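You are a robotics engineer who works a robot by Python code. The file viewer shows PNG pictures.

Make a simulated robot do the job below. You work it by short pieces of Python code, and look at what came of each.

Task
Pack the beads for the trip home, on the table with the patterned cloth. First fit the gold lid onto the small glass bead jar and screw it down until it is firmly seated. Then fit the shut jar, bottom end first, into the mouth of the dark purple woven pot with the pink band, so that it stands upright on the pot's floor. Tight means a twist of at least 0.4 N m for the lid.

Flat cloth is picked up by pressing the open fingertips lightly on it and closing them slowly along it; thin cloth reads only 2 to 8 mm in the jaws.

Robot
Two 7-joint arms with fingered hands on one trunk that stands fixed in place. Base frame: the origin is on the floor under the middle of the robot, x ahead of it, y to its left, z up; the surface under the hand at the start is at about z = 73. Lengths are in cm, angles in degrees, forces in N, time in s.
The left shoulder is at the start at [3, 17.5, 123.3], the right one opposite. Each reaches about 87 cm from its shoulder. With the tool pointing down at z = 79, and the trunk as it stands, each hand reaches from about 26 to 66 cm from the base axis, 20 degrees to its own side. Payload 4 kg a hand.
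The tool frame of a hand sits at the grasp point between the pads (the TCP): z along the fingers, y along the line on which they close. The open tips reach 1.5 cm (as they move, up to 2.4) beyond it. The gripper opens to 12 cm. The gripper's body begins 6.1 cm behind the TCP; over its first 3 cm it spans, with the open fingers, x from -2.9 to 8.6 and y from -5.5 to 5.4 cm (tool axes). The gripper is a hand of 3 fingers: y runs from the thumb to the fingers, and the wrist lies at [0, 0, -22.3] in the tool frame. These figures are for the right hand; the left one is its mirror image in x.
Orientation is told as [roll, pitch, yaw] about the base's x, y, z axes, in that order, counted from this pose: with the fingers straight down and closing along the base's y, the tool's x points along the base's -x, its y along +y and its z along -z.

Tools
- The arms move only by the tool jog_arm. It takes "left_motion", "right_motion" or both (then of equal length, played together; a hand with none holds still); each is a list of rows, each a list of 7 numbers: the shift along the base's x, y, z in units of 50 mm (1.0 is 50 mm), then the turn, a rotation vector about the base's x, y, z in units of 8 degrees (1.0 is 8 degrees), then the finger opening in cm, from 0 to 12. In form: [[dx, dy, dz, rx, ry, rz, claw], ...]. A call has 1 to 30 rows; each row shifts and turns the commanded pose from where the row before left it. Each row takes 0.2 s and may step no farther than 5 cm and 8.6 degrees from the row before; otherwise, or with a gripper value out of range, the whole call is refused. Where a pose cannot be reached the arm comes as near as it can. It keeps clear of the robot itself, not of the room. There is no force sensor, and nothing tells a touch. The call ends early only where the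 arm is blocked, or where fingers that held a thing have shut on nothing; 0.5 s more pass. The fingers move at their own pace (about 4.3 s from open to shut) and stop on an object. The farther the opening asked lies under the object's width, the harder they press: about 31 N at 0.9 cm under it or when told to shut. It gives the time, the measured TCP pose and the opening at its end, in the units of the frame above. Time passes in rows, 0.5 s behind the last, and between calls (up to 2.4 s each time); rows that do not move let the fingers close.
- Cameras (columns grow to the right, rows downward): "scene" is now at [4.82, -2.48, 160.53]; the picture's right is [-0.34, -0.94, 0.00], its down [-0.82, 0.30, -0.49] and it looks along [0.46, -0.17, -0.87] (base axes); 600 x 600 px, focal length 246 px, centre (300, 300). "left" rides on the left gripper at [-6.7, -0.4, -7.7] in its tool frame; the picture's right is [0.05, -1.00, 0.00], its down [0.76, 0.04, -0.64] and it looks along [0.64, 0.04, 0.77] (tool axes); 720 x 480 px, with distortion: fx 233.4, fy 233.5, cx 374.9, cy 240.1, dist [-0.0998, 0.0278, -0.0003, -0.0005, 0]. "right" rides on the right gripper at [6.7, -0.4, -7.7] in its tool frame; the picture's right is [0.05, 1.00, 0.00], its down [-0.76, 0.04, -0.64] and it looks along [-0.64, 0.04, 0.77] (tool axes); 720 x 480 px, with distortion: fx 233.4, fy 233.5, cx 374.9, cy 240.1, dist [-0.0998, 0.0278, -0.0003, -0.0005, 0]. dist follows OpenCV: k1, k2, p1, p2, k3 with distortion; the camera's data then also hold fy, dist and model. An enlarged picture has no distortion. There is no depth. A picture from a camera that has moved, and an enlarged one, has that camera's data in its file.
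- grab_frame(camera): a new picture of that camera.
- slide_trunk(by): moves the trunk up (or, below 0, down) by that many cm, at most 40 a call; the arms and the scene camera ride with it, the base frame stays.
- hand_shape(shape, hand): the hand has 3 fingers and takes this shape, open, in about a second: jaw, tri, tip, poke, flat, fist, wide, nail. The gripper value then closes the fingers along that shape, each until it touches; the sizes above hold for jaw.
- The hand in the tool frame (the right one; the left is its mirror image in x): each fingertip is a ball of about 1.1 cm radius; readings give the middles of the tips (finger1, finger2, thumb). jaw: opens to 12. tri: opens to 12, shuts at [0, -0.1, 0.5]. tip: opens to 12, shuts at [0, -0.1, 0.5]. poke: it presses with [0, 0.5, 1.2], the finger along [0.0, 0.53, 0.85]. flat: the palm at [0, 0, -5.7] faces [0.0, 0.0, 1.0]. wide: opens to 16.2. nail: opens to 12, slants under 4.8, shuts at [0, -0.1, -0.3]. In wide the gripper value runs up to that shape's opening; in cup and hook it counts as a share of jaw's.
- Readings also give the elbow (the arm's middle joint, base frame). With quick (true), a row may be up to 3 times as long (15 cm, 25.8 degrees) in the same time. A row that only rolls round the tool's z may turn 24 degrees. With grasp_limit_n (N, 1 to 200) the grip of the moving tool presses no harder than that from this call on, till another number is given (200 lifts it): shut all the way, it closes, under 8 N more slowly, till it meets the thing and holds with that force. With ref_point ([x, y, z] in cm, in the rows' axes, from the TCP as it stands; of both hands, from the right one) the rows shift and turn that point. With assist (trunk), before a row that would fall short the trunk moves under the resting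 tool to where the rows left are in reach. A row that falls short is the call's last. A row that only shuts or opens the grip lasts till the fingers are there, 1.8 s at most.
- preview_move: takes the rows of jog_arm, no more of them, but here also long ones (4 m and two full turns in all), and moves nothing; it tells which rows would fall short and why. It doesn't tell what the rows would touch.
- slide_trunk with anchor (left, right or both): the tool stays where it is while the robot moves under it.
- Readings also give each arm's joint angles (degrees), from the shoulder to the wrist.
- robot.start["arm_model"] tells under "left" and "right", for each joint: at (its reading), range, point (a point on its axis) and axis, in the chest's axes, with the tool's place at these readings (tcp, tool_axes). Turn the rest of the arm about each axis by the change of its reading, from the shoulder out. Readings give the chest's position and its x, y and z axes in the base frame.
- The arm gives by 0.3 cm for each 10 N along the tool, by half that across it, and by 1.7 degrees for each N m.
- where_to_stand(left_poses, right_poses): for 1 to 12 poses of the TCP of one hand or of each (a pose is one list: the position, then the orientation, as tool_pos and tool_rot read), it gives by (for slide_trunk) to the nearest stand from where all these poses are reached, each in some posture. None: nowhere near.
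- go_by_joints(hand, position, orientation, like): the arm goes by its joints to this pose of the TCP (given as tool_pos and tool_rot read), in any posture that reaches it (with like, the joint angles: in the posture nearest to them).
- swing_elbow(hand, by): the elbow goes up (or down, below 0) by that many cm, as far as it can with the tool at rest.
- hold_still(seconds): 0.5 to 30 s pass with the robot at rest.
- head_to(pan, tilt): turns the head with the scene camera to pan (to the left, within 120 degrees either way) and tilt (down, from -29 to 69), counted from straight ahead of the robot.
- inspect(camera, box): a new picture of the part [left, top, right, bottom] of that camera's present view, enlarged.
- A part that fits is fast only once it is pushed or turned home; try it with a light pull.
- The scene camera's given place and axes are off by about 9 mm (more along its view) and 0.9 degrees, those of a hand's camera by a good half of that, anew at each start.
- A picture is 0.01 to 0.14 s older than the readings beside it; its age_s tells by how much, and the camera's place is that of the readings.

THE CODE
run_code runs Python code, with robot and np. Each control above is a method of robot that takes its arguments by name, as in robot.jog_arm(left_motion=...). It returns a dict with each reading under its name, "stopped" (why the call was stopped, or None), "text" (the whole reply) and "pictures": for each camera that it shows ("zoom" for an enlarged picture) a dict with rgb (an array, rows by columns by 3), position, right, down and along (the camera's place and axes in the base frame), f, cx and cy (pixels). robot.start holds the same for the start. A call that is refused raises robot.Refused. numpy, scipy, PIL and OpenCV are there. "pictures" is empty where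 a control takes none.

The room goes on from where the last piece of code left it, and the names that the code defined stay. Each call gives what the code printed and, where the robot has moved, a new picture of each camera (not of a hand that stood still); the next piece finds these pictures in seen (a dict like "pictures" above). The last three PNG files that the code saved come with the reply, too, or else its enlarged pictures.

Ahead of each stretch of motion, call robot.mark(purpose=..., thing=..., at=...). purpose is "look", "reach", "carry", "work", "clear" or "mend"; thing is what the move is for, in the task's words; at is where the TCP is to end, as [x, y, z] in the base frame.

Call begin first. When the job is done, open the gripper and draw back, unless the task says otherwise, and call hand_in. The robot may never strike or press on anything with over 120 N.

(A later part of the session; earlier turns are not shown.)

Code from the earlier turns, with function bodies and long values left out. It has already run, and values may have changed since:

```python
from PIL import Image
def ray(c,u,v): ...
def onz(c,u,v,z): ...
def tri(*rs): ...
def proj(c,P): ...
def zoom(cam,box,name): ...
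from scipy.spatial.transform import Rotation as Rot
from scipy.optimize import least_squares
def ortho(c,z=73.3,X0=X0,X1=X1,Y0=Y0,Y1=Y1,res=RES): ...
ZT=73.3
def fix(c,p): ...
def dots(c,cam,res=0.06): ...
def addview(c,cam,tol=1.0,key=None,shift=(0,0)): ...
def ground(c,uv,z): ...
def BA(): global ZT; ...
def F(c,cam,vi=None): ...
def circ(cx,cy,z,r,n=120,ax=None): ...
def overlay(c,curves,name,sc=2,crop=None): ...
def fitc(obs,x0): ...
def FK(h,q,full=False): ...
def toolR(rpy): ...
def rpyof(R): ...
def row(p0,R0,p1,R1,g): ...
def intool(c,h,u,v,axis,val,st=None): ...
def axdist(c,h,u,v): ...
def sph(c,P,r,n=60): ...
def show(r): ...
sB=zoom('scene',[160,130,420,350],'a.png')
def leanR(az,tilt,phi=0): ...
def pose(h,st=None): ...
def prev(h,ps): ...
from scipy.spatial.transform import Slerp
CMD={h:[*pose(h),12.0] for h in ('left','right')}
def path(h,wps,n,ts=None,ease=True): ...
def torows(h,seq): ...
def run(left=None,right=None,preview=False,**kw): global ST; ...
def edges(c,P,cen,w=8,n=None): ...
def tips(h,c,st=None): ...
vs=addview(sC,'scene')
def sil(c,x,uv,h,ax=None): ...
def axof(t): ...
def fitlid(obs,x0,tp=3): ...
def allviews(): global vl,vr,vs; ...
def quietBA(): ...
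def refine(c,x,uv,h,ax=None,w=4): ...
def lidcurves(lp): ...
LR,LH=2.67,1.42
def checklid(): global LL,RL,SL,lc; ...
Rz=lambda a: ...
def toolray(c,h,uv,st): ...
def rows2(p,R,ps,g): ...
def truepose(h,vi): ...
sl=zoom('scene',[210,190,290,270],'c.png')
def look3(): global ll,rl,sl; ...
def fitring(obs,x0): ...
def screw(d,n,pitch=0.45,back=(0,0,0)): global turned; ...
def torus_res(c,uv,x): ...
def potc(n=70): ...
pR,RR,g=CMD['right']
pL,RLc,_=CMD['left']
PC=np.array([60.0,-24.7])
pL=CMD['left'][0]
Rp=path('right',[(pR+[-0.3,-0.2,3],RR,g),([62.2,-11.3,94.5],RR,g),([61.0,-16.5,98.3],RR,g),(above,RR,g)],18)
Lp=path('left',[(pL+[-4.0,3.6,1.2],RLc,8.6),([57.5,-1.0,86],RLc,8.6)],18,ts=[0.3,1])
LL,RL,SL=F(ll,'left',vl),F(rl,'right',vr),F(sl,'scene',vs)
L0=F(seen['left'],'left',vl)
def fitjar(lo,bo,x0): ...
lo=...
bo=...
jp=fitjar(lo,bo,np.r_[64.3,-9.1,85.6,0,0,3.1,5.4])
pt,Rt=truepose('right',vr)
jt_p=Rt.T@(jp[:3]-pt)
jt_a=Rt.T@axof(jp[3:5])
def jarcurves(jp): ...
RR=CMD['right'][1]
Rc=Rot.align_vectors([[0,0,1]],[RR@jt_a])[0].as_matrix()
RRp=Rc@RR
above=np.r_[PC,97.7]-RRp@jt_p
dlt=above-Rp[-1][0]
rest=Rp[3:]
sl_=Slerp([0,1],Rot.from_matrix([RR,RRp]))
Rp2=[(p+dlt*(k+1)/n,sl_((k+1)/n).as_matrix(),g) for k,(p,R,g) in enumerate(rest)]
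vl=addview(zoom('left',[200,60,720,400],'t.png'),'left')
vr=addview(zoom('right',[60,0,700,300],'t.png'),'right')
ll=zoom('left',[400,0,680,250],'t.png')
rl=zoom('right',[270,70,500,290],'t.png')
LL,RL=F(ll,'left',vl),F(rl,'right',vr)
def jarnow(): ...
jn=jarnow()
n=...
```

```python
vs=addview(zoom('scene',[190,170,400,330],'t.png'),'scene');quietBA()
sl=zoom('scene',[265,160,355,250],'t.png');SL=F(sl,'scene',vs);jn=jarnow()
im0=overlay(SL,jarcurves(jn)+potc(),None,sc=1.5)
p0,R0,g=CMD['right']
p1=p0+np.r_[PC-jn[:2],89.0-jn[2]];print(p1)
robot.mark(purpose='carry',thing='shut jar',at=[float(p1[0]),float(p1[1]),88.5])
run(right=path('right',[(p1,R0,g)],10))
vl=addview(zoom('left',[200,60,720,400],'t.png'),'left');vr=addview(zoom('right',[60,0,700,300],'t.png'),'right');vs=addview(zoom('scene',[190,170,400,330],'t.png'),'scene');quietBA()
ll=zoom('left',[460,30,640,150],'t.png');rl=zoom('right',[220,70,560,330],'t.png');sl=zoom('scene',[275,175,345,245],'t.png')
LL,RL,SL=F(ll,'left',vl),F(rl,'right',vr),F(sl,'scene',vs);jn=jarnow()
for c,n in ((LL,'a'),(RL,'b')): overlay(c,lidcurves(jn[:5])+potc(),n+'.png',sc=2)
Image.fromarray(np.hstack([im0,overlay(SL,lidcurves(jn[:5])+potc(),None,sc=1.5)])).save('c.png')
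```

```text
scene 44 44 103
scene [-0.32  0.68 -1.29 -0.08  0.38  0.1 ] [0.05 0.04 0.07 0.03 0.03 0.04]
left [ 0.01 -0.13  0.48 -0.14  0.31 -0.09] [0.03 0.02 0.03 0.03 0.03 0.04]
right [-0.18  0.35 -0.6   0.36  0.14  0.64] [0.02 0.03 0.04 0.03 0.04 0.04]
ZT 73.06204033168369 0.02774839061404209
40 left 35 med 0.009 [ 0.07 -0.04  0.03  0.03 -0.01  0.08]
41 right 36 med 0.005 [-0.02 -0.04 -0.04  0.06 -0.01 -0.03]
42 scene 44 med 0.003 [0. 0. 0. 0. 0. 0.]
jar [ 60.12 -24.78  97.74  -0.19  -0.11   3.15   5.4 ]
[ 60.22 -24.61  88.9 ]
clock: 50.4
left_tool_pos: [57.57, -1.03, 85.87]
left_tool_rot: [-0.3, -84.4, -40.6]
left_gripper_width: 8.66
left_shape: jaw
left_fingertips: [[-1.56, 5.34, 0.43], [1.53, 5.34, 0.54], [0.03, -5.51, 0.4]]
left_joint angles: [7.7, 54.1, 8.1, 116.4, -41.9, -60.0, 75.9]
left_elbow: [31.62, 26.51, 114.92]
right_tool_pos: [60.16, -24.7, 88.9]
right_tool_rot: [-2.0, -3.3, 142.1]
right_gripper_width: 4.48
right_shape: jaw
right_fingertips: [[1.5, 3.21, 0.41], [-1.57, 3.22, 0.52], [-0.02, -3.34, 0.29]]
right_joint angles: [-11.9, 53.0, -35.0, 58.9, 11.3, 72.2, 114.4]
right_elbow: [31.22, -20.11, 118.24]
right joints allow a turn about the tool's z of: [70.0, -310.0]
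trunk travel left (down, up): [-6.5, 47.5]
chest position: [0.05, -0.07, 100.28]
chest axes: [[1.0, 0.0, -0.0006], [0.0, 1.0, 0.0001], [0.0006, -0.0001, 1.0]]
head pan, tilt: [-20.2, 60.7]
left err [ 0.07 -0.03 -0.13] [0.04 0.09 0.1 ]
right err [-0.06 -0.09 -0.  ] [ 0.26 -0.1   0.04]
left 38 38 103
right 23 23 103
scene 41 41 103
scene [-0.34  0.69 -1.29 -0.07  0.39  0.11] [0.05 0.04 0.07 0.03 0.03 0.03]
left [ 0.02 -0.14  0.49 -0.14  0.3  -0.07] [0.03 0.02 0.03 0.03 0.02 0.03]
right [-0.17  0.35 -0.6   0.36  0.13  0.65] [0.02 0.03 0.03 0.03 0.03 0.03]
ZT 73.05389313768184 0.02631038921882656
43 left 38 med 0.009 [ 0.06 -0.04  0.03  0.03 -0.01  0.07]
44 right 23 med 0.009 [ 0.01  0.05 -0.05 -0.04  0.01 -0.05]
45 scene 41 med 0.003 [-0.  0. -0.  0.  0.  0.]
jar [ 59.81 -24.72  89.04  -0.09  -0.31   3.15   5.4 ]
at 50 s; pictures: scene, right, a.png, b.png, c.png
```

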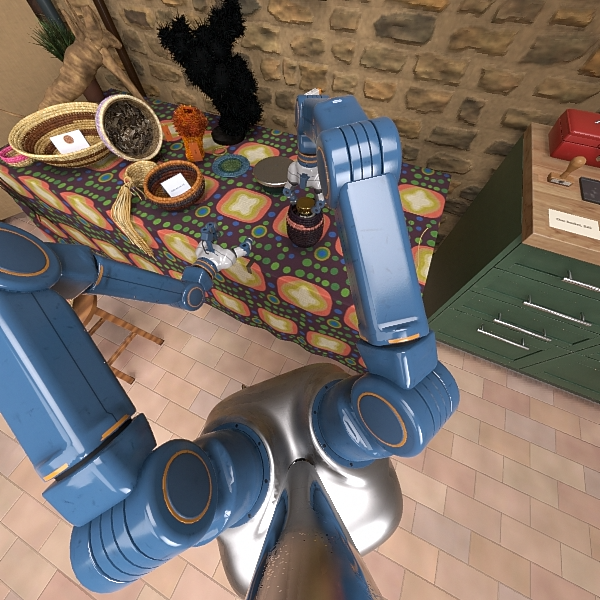

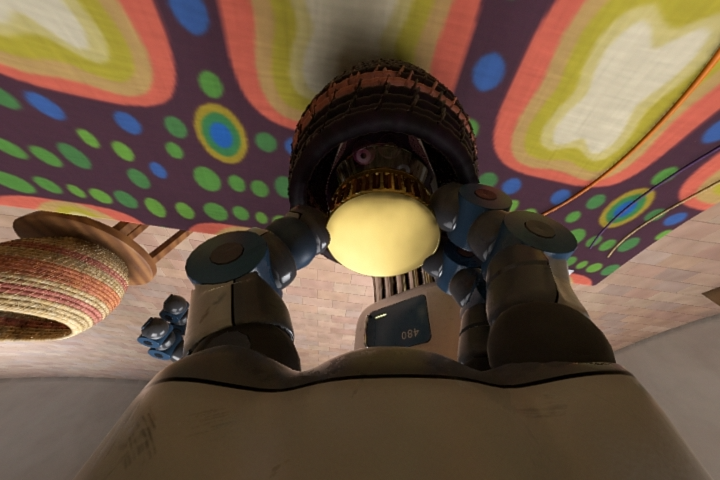

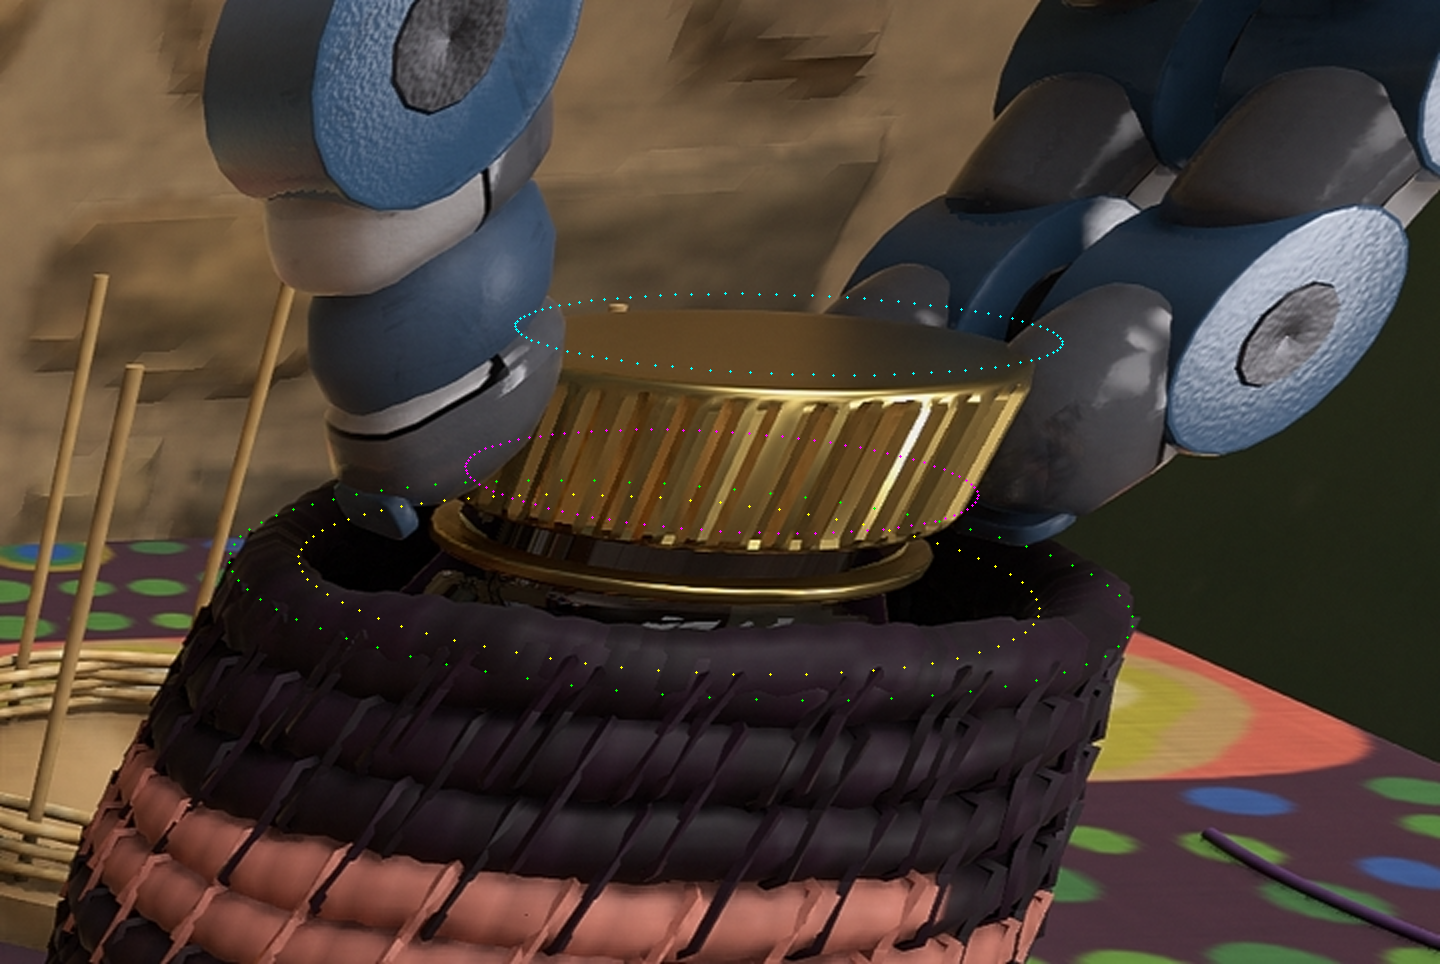

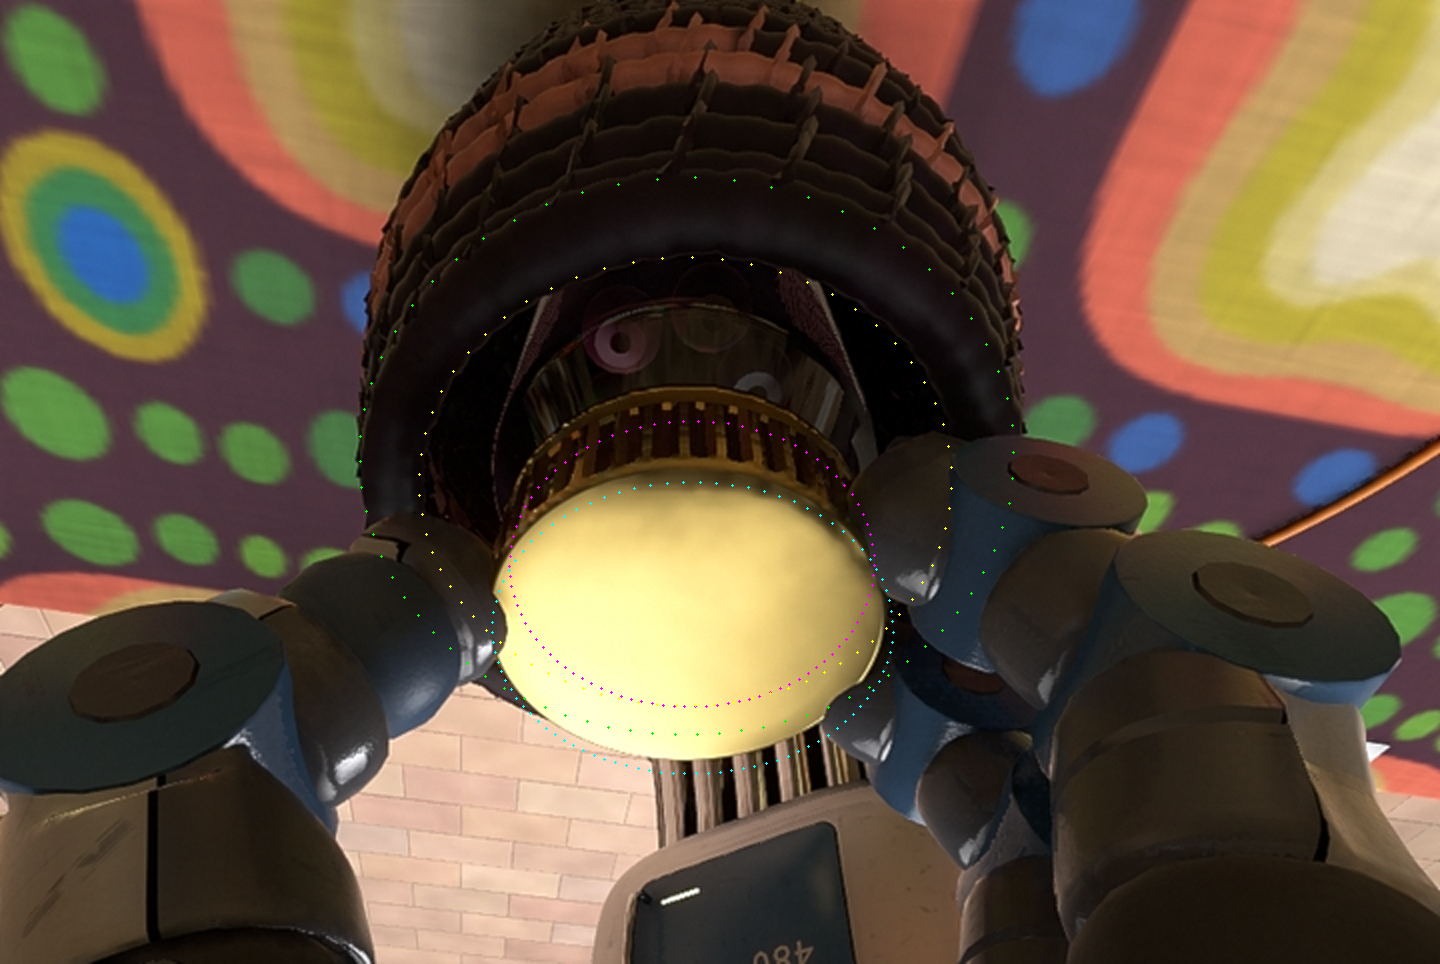

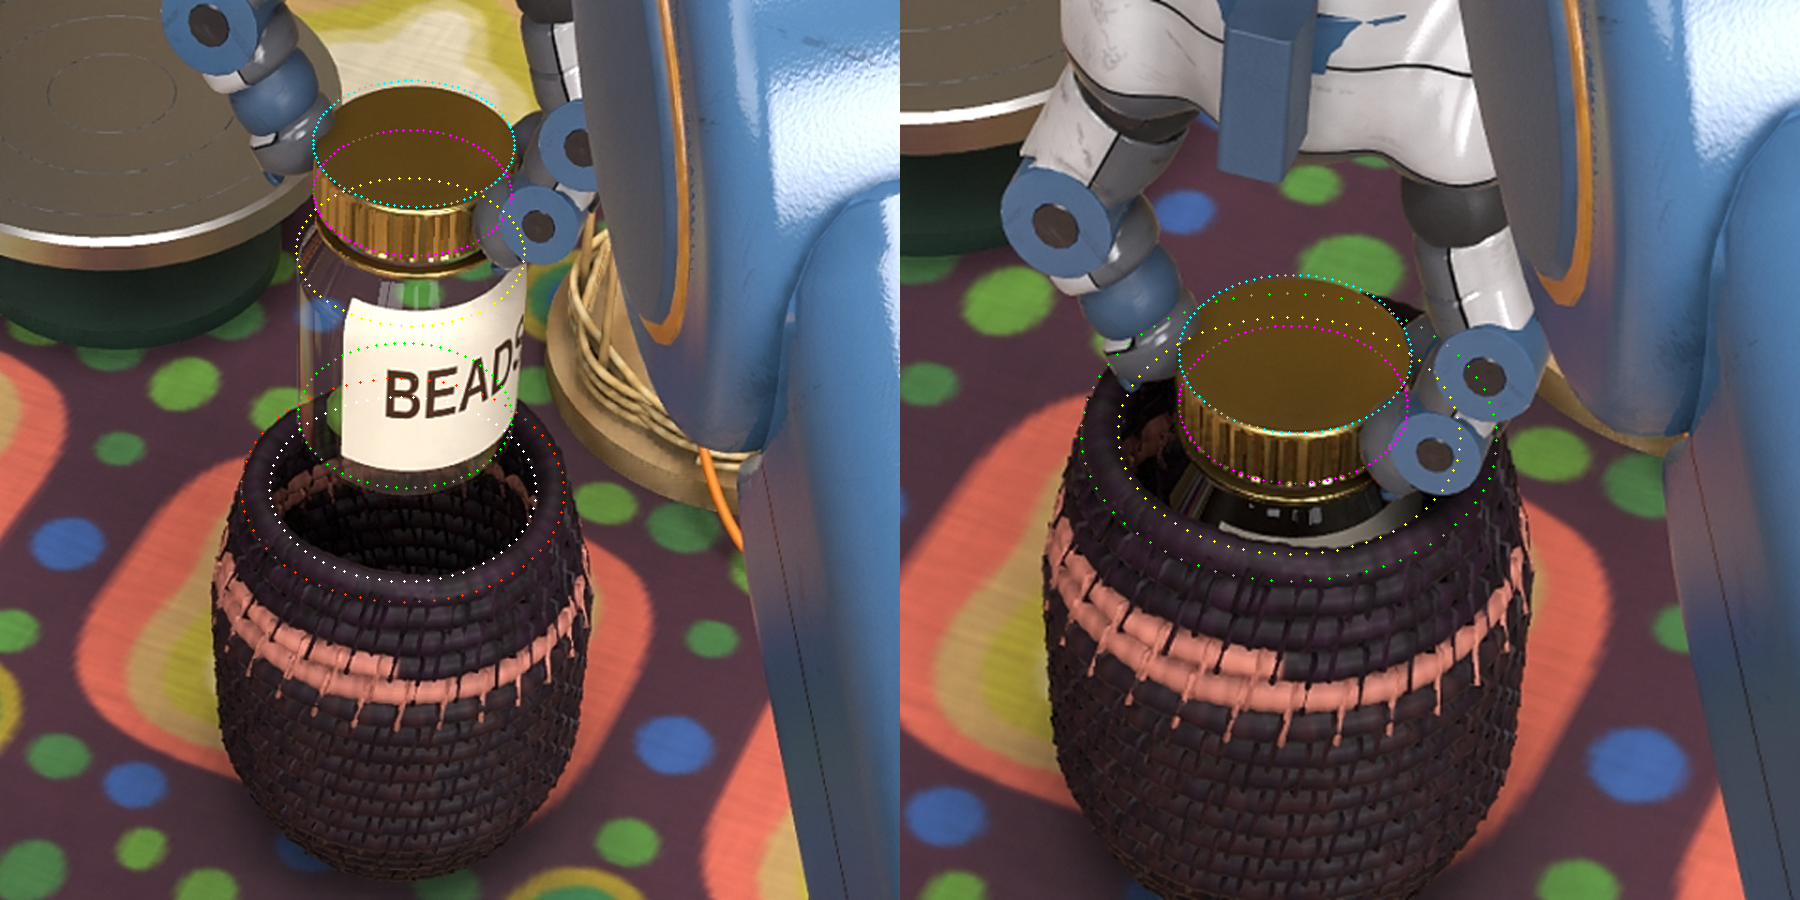

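```python
p0,R0,g=CMD['right'];p1=p0+[0.1,0.04,-0.35]
robot.mark(purpose='carry',thing='shut jar',at=[float(a) for a in p1])
run(right=path('right',[(p1,R0,g)],2)+[(p1,R0,4.4),(p1,R0,4.8),(p1,R0,5.25),(p1,R0,5.25)])
vl=addview(zoom('left',[200,60,720,400],'t.png'),'left');vr=addview(zoom('right',[60,0,700,300],'t.png'),'right');vs=addview(zoom('scene',[190,170,400,330],'t.png'),'scene');quietBA()
ll=zoom('left',[440,30,660,230],'t.png');rl=zoom('right',[260,70,520,290],'t.png');sl=zoom('scene',[275,185,340,250],'t.png')
LL,RL,SL=F(ll,'left',vl),F(rl,'right',vr),F(sl,'scene',vs)
def bright(c,gm=0.55): d=dict(c);d['rgb']=(255*(c['rgb']/255.)**gm).astype(np.uint8);return d
for c,n in ((LL,'a'),(RL,'b'),(SL,'c')): overlay(bright(c),[circ(*PC,82.8,LR,60)]+potc(),n+'.png',sc=1.6)
```

```text
clock: 52.1
left_tool_pos: [57.57, -1.02, 85.87]
left_tool_rot: [-0.4, -84.4, -40.6]
left_gripper_width: 8.66
left_shape: jaw
left_fingertips: [[-1.56, 5.34, 0.43], [1.53, 5.34, 0.54], [0.03, -5.51, 0.4]]
left_joint angles: [7.7, 54.1, 8.1, 116.4, -41.9, -60.0, 75.9]
left_elbow: [31.62, 26.51, 114.92]
right_tool_pos: [60.38, -24.54, 88.49]
right_tool_rot: [-1.9, -3.3, 142.1]
right_gripper_width: 5.23
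right_shape: jaw
right_fingertips: [[1.41, 3.64, 0.52], [-1.59, 3.71, 0.49], [-0.04, -3.86, 0.26]]
right_joint angles: [-11.8, 53.4, -34.9, 58.6, 11.4, 72.1, 114.4]
right_elbow: [31.13, -19.79, 118.08]
right joints allow a turn about the tool's z of: [70.0, -310.0]
trunk travel left (down, up): [-6.5, 47.5]
chest position: [0.04, -0.06, 100.28]
chest axes: [[1.0, 0.0, -0.0006], [0.0, 1.0, 0.0], [0.0006, 0.0, 1.0]]
head pan, tilt: [-20.2, 60.7]
left err [ 0.07 -0.02 -0.13] [0.04 0.1  0.  ]
right err [ 0.06  0.03 -0.06] [ 0.18 -0.04  0.04]
left 37 36 103
right 23 23 103
scene 41 41 103
scene [-0.36  0.7  -1.28 -0.08  0.4   0.13] [0.05 0.04 0.07 0.03 0.03 0.03]
left [ 0.03 -0.14  0.5  -0.13  0.3  -0.06] [0.02 0.02 0.03 0.03 0.02 0.03]
right [-0.16  0.34 -0.59  0.36  0.12  0.66] [0.02 0.02 0.03 0.02 0.03 0.03]
ZT 73.04821005194773 0.02527476808979431
46 left 36 med 0.008 [ 0.05 -0.04  0.03  0.02 -0.    0.06]
47 right 23 med 0.009 [ 0.02 -0.08  0.01  0.06 -0.    0.03]
48 scene 41 med 0.003 [ 0.   -0.01  0.01 -0.   -0.    0.  ]
at 52 s; pictures: scene, right, a.png, b.png, c.png
```

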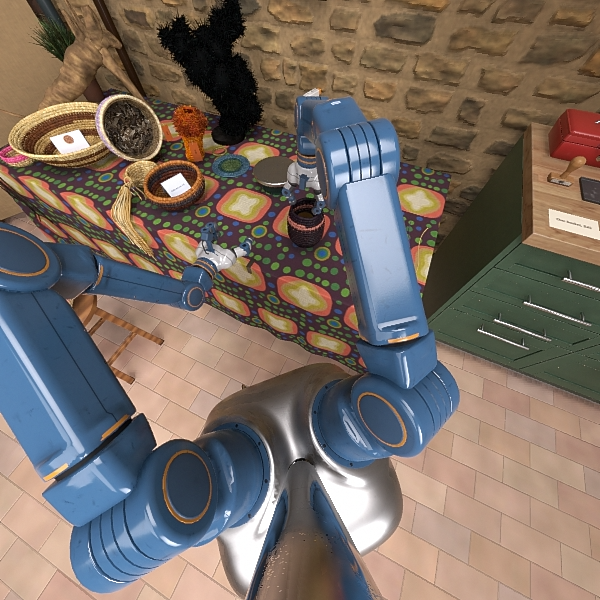

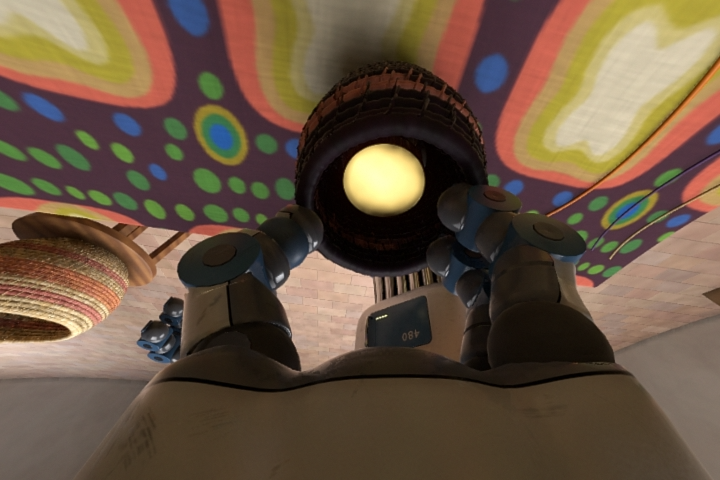

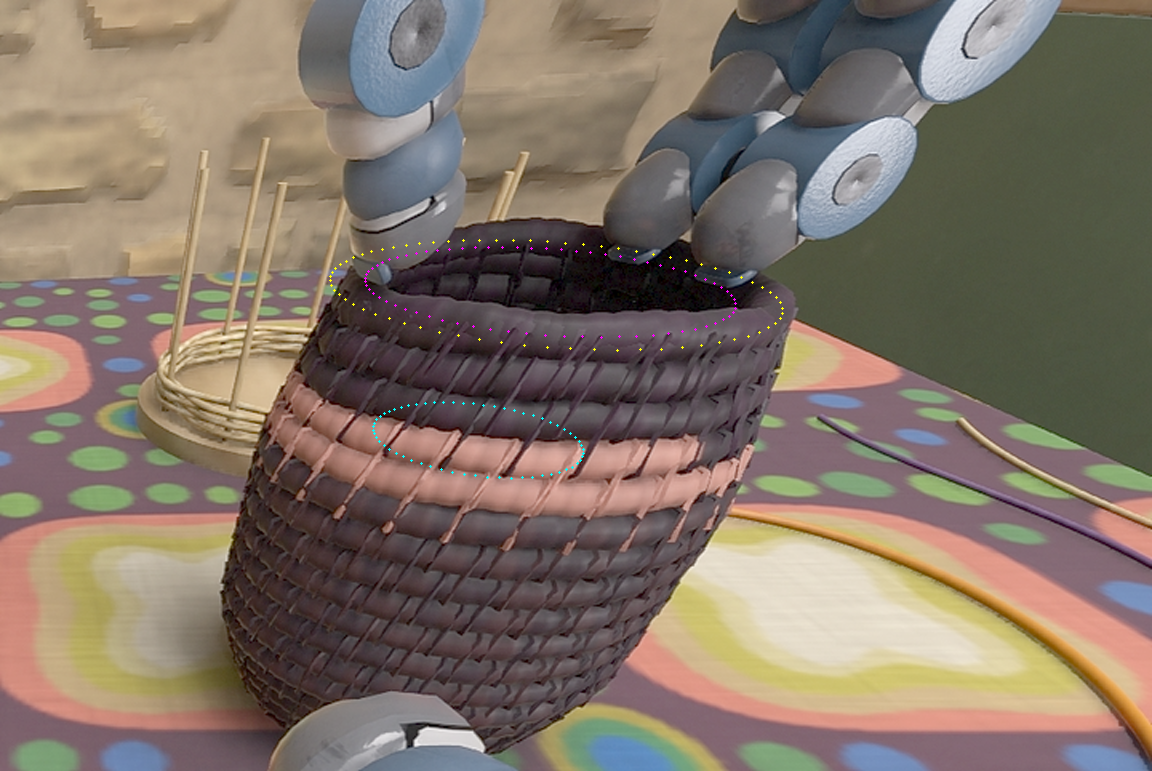

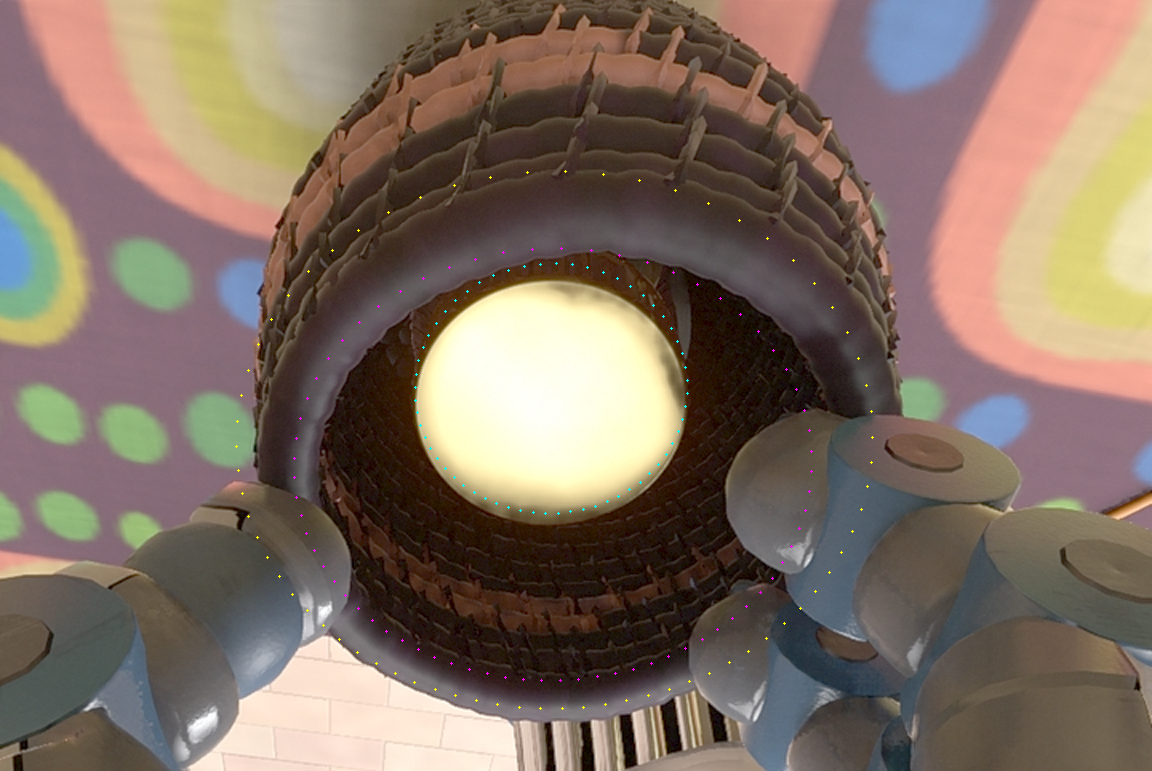

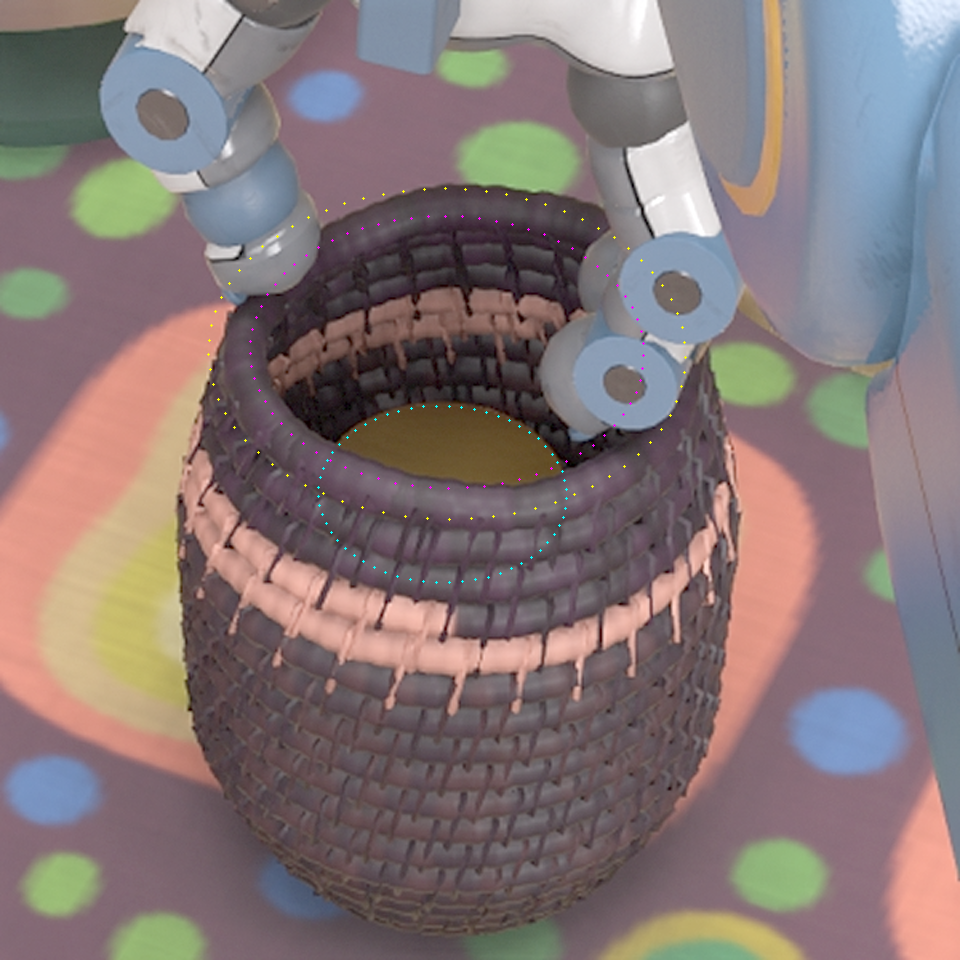

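```python
RL_in,SL_in=RL,SL
p0,R0,g=CMD['right'];pe=np.array([56.8,-22.5,101.0])
robot.mark(purpose='clear',thing='shut jar',at=[float(a) for a in pe])
run(right=path('right',[(p0+[0,0,2.2],R0,5.25),(pe,leanR(142,0),9.5)],11,ts=[0.3,1]))
vl=addview(zoom('left',[200,60,720,400],'t.png'),'left');vr=addview(zoom('right',[60,0,700,300],'t.png'),'right');vs=addview(zoom('scene',[190,170,400,330],'t.png'),'scene');quietBA()
ll=zoom('left',[440,30,660,230],'t.png');rl=zoom('right',[290,0,470,160],'t.png');sl=zoom('scene',[275,185,340,250],'t.png')
LL,RL,SL=F(ll,'left',vl),F(rl,'right',vr),F(sl,'scene',vs)
for c,n in ((LL,'a'),(RL,'b'),(SL,'c')): overlay(bright(c),[circ(*PC,82.9,LR,60)]+potc(),n+'.png',sc=2)
```

```text
clock: 54.7
left_tool_pos: [57.48, -1.08, 85.82]
left_tool_rot: [-0.5, -84.4, -40.5]
left_gripper_width: 8.66
left_shape: jaw
left_fingertips: [[-1.56, 5.34, 0.43], [1.53, 5.34, 0.54], [0.03, -5.51, 0.4]]
left_joint angles: [7.6, 54.0, 8.1, 116.4, -41.8, -59.9, 75.9]
left_elbow: [31.62, 26.51, 114.92]
right_tool_pos: [56.78, -22.44, 101.11]
right_tool_rot: [-0.2, -0.1, 141.9]
right_gripper_width: 9.5
right_shape: jaw
right_fingertips: [[1.47, 5.71, 0.5], [-1.51, 5.72, 0.53], [-0.02, -5.93, 0.42]]
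right_joint angles: [-24.2, 42.1, -41.4, 61.4, 6.8, 81.4, 118.8]
right_elbow: [26.4, -18.05, 124.4]
right joints allow a turn about the tool's z of: [70.0, -310.0]
trunk travel left (down, up): [-6.5, 47.5]
chest position: [0.05, -0.06, 100.22]
chest axes: [[1.0, 0.0, -0.0006], [0.0, 1.0, 0.0], [0.0006, 0.0, 1.0]]
head pan, tilt: [-20.2, 60.7]
left err [-0.02 -0.08 -0.18] [0.03 0.11 0.  ]
right err [-0.02  0.06  0.11] [ 0.22 -0.04 -0.1 ]
left 36 35 103
right 49 49 103
scene 49 49 103
scene [-0.37  0.7  -1.31 -0.08  0.4   0.14] [0.05 0.04 0.07 0.03 0.03 0.03]
left [ 0.02 -0.14  0.5  -0.14  0.29 -0.04] [0.02 0.02 0.03 0.03 0.02 0.03]
right [-0.15  0.34 -0.59  0.36  0.12  0.66] [0.02 0.02 0.03 0.02 0.03 0.03]
ZT 73.05074636051592 0.024484512769834613
49 left 35 med 0.008 [-0.02  0.02  0.11 -0.05 -0.11  0.06]
50 right 49 med 0.009 [ 0.06 -0.04  0.03  0.03  0.01 -0.02]
51 scene 49 med 0.003 [ 0. -0.  0. -0. -0.  0.]
at 55 s; pictures: scene, right, a.png, b.png, c.png
```

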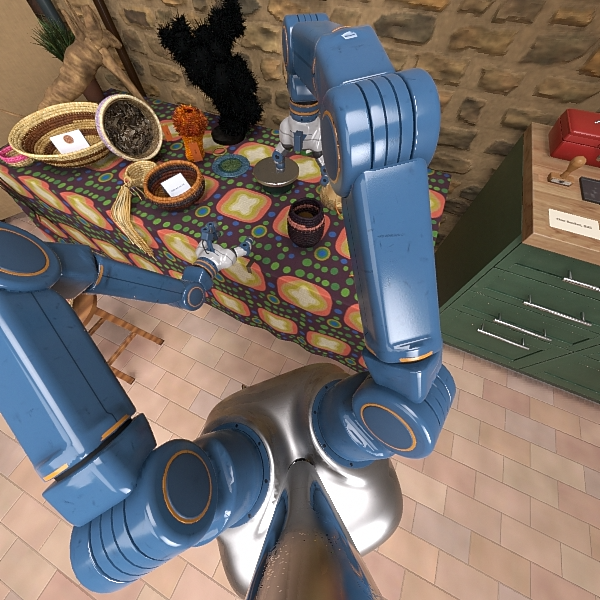

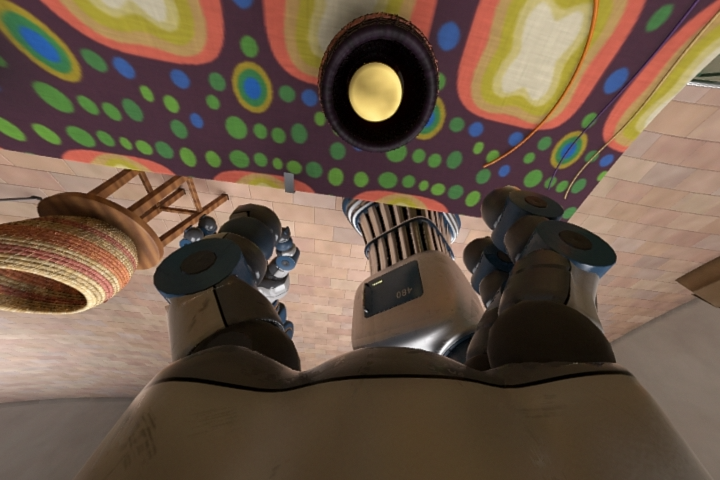

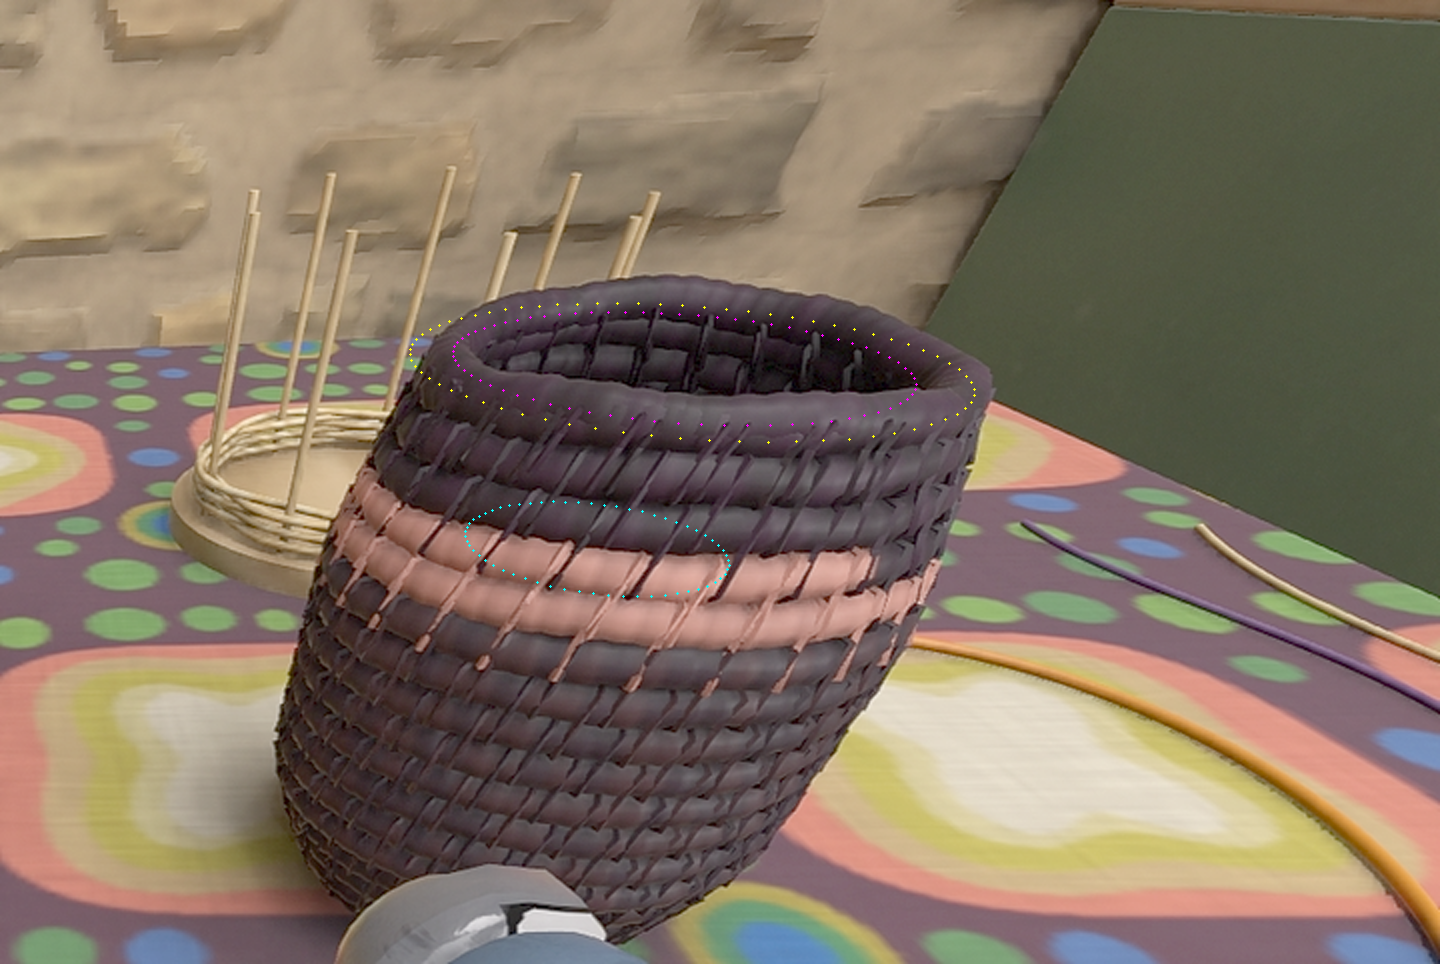

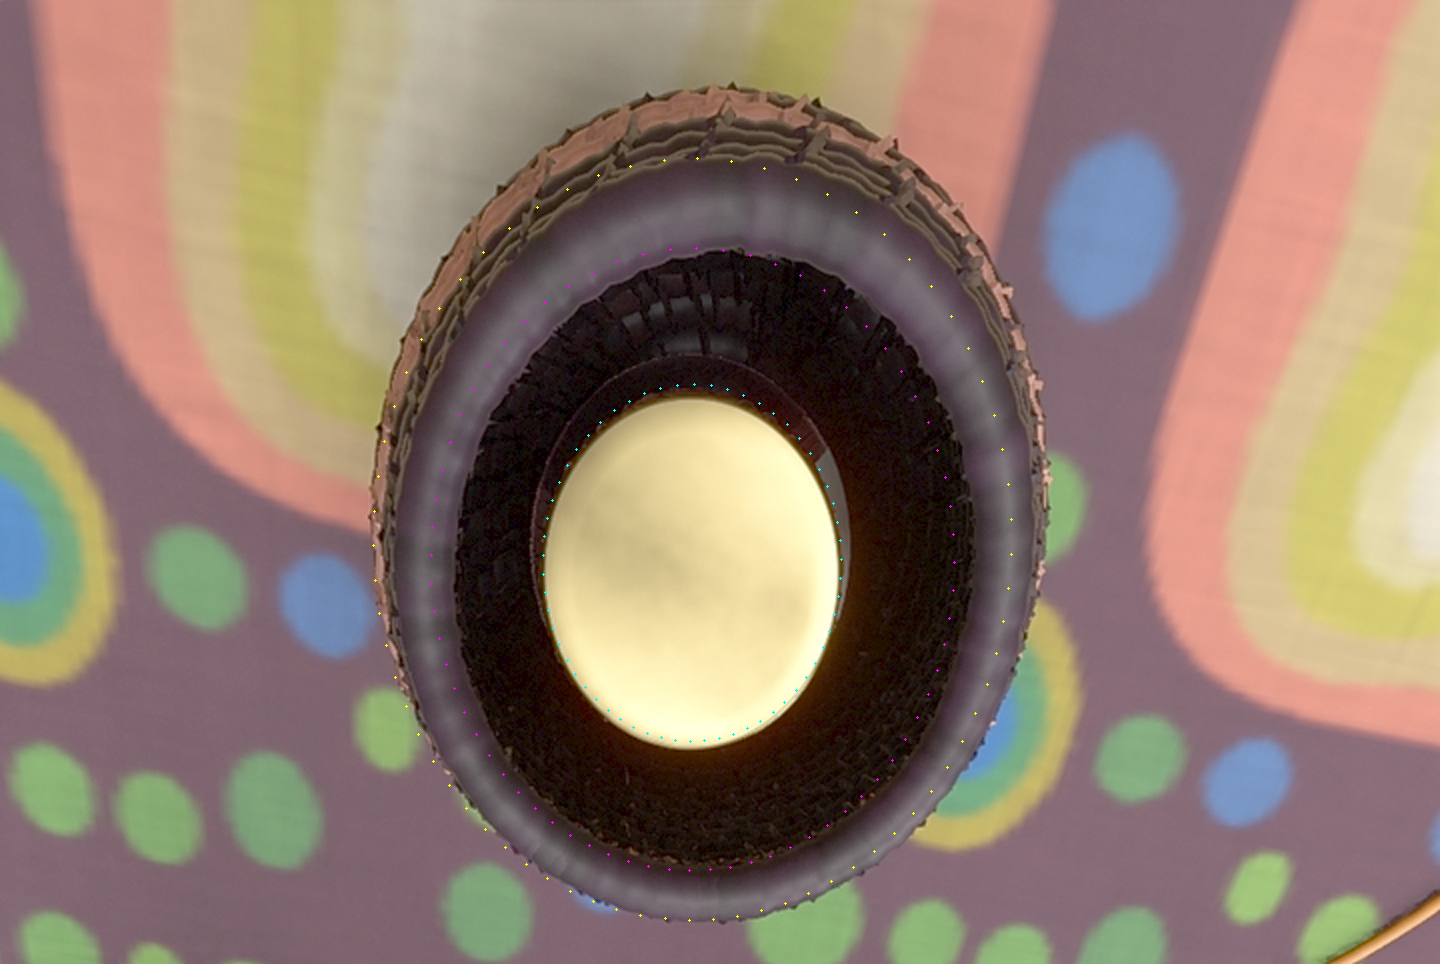

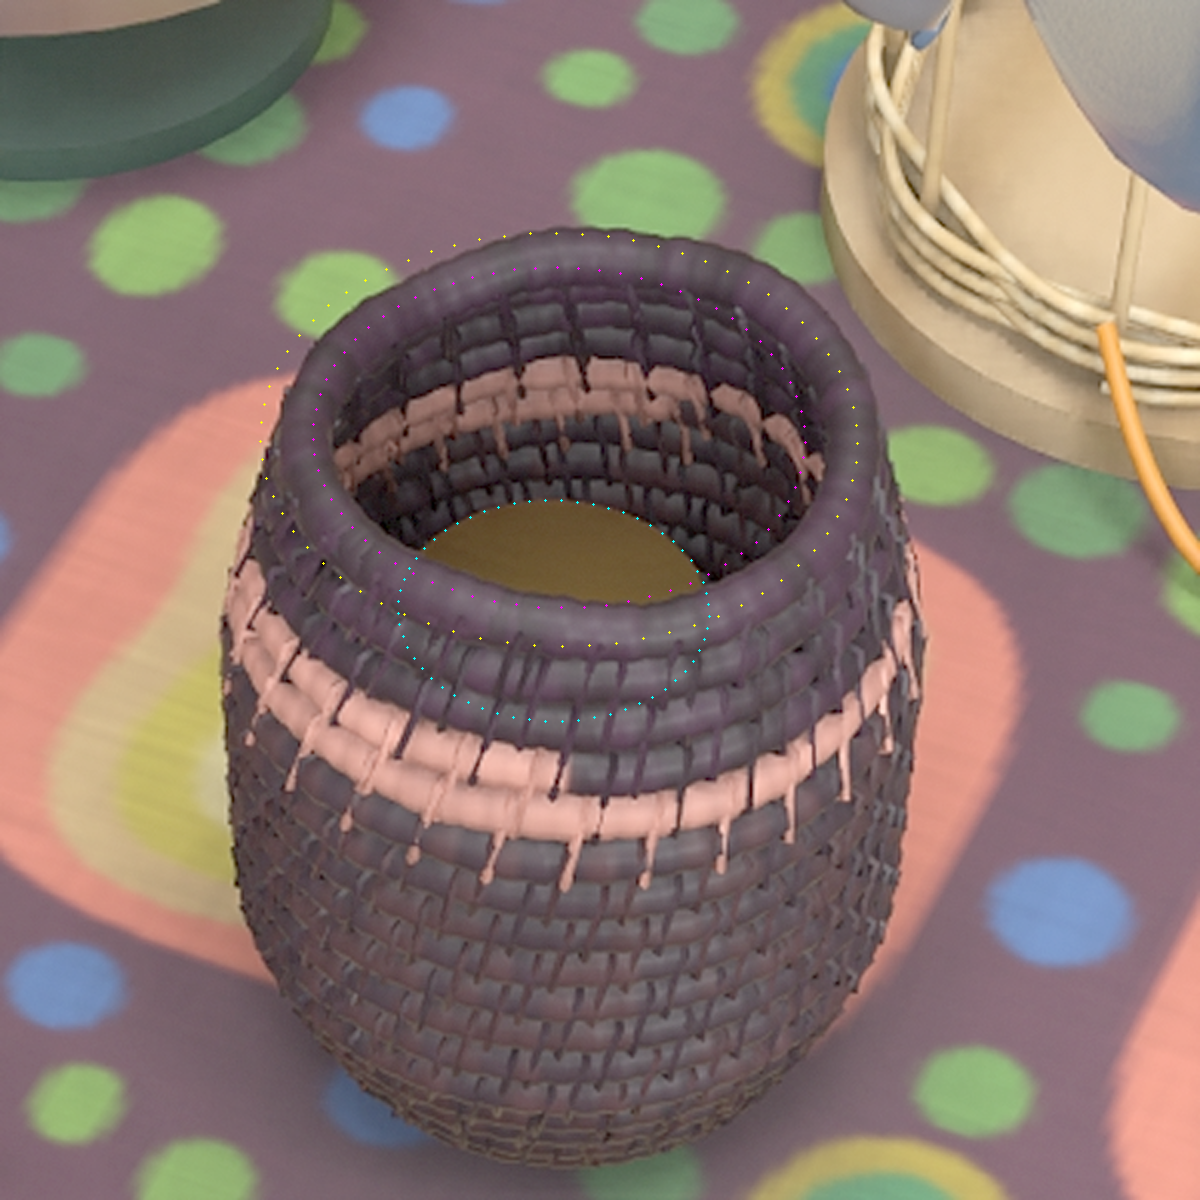

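```python
x0=np.r_[59.9,-24.6,83.0,0,0,3.1,5.4]
lo=[(RL,[(345,375),(271,290),(421,290),(290,345),(400,345),(315,367),(375,366)],.03),
    (RL_in,np.array([(550,525),(416,400),(687,395),(455,488),(645,487)])/1.6,.03),
    (SL,[(278,250),(240,257),(320,260),(215,273),(348,285)],.04)]
bo=[(RL,[(345,177),(265,270),(425,265),(290,203),(400,205)],.04),(RL_in,np.array([(411,320),(691,320)])/1.6,.05)]
jp=fitjar(lo,bo,x0);print('jar foot over the cloth',jp[2]-9.1-ZT,'tilt',np.hypot(*jp[3:5]))
overlay(bright(RL),jarcurves(jp),'a.png',sc=1.5)
e=zoom('scene',[160,130,420,350],'t.png');Image.fromarray(np.hstack([sB['rgb'],e['rgb']])).save('b.png')
zoom('scene',[0,60,300,360],'c.png');
```

```text
[ 59.88 -24.63  82.99  -0.15  -0.05   3.18   5.4 ] 1.8575642562213202
jar foot over the cloth 0.8427784821190869 tilt 0.16302042712021073
at 55 s; pictures: t.png, b.png, c.png
```

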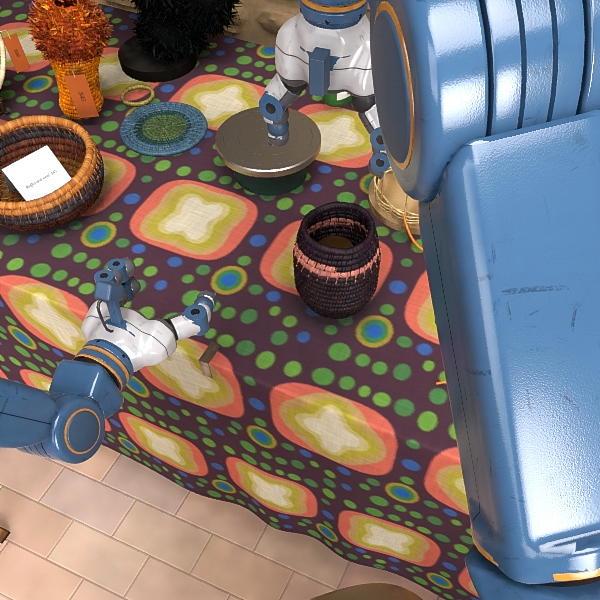

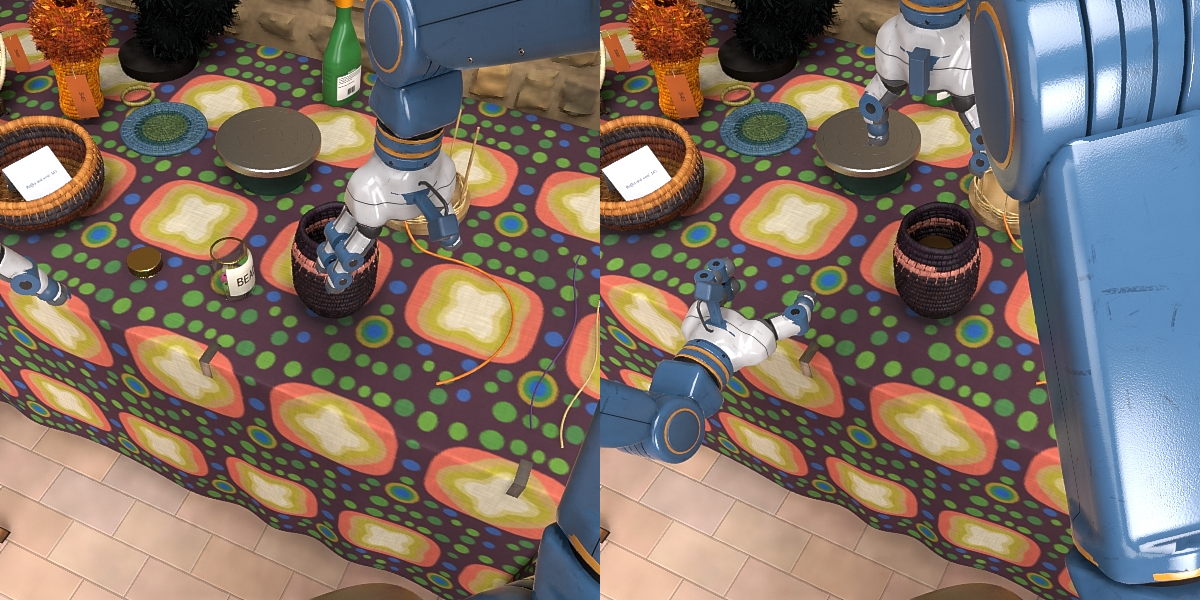

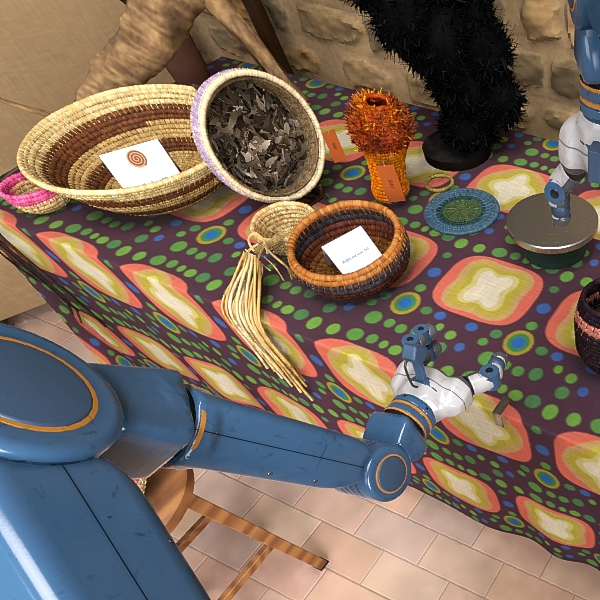

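Request:
hand_in()

```text
Handed in.
```

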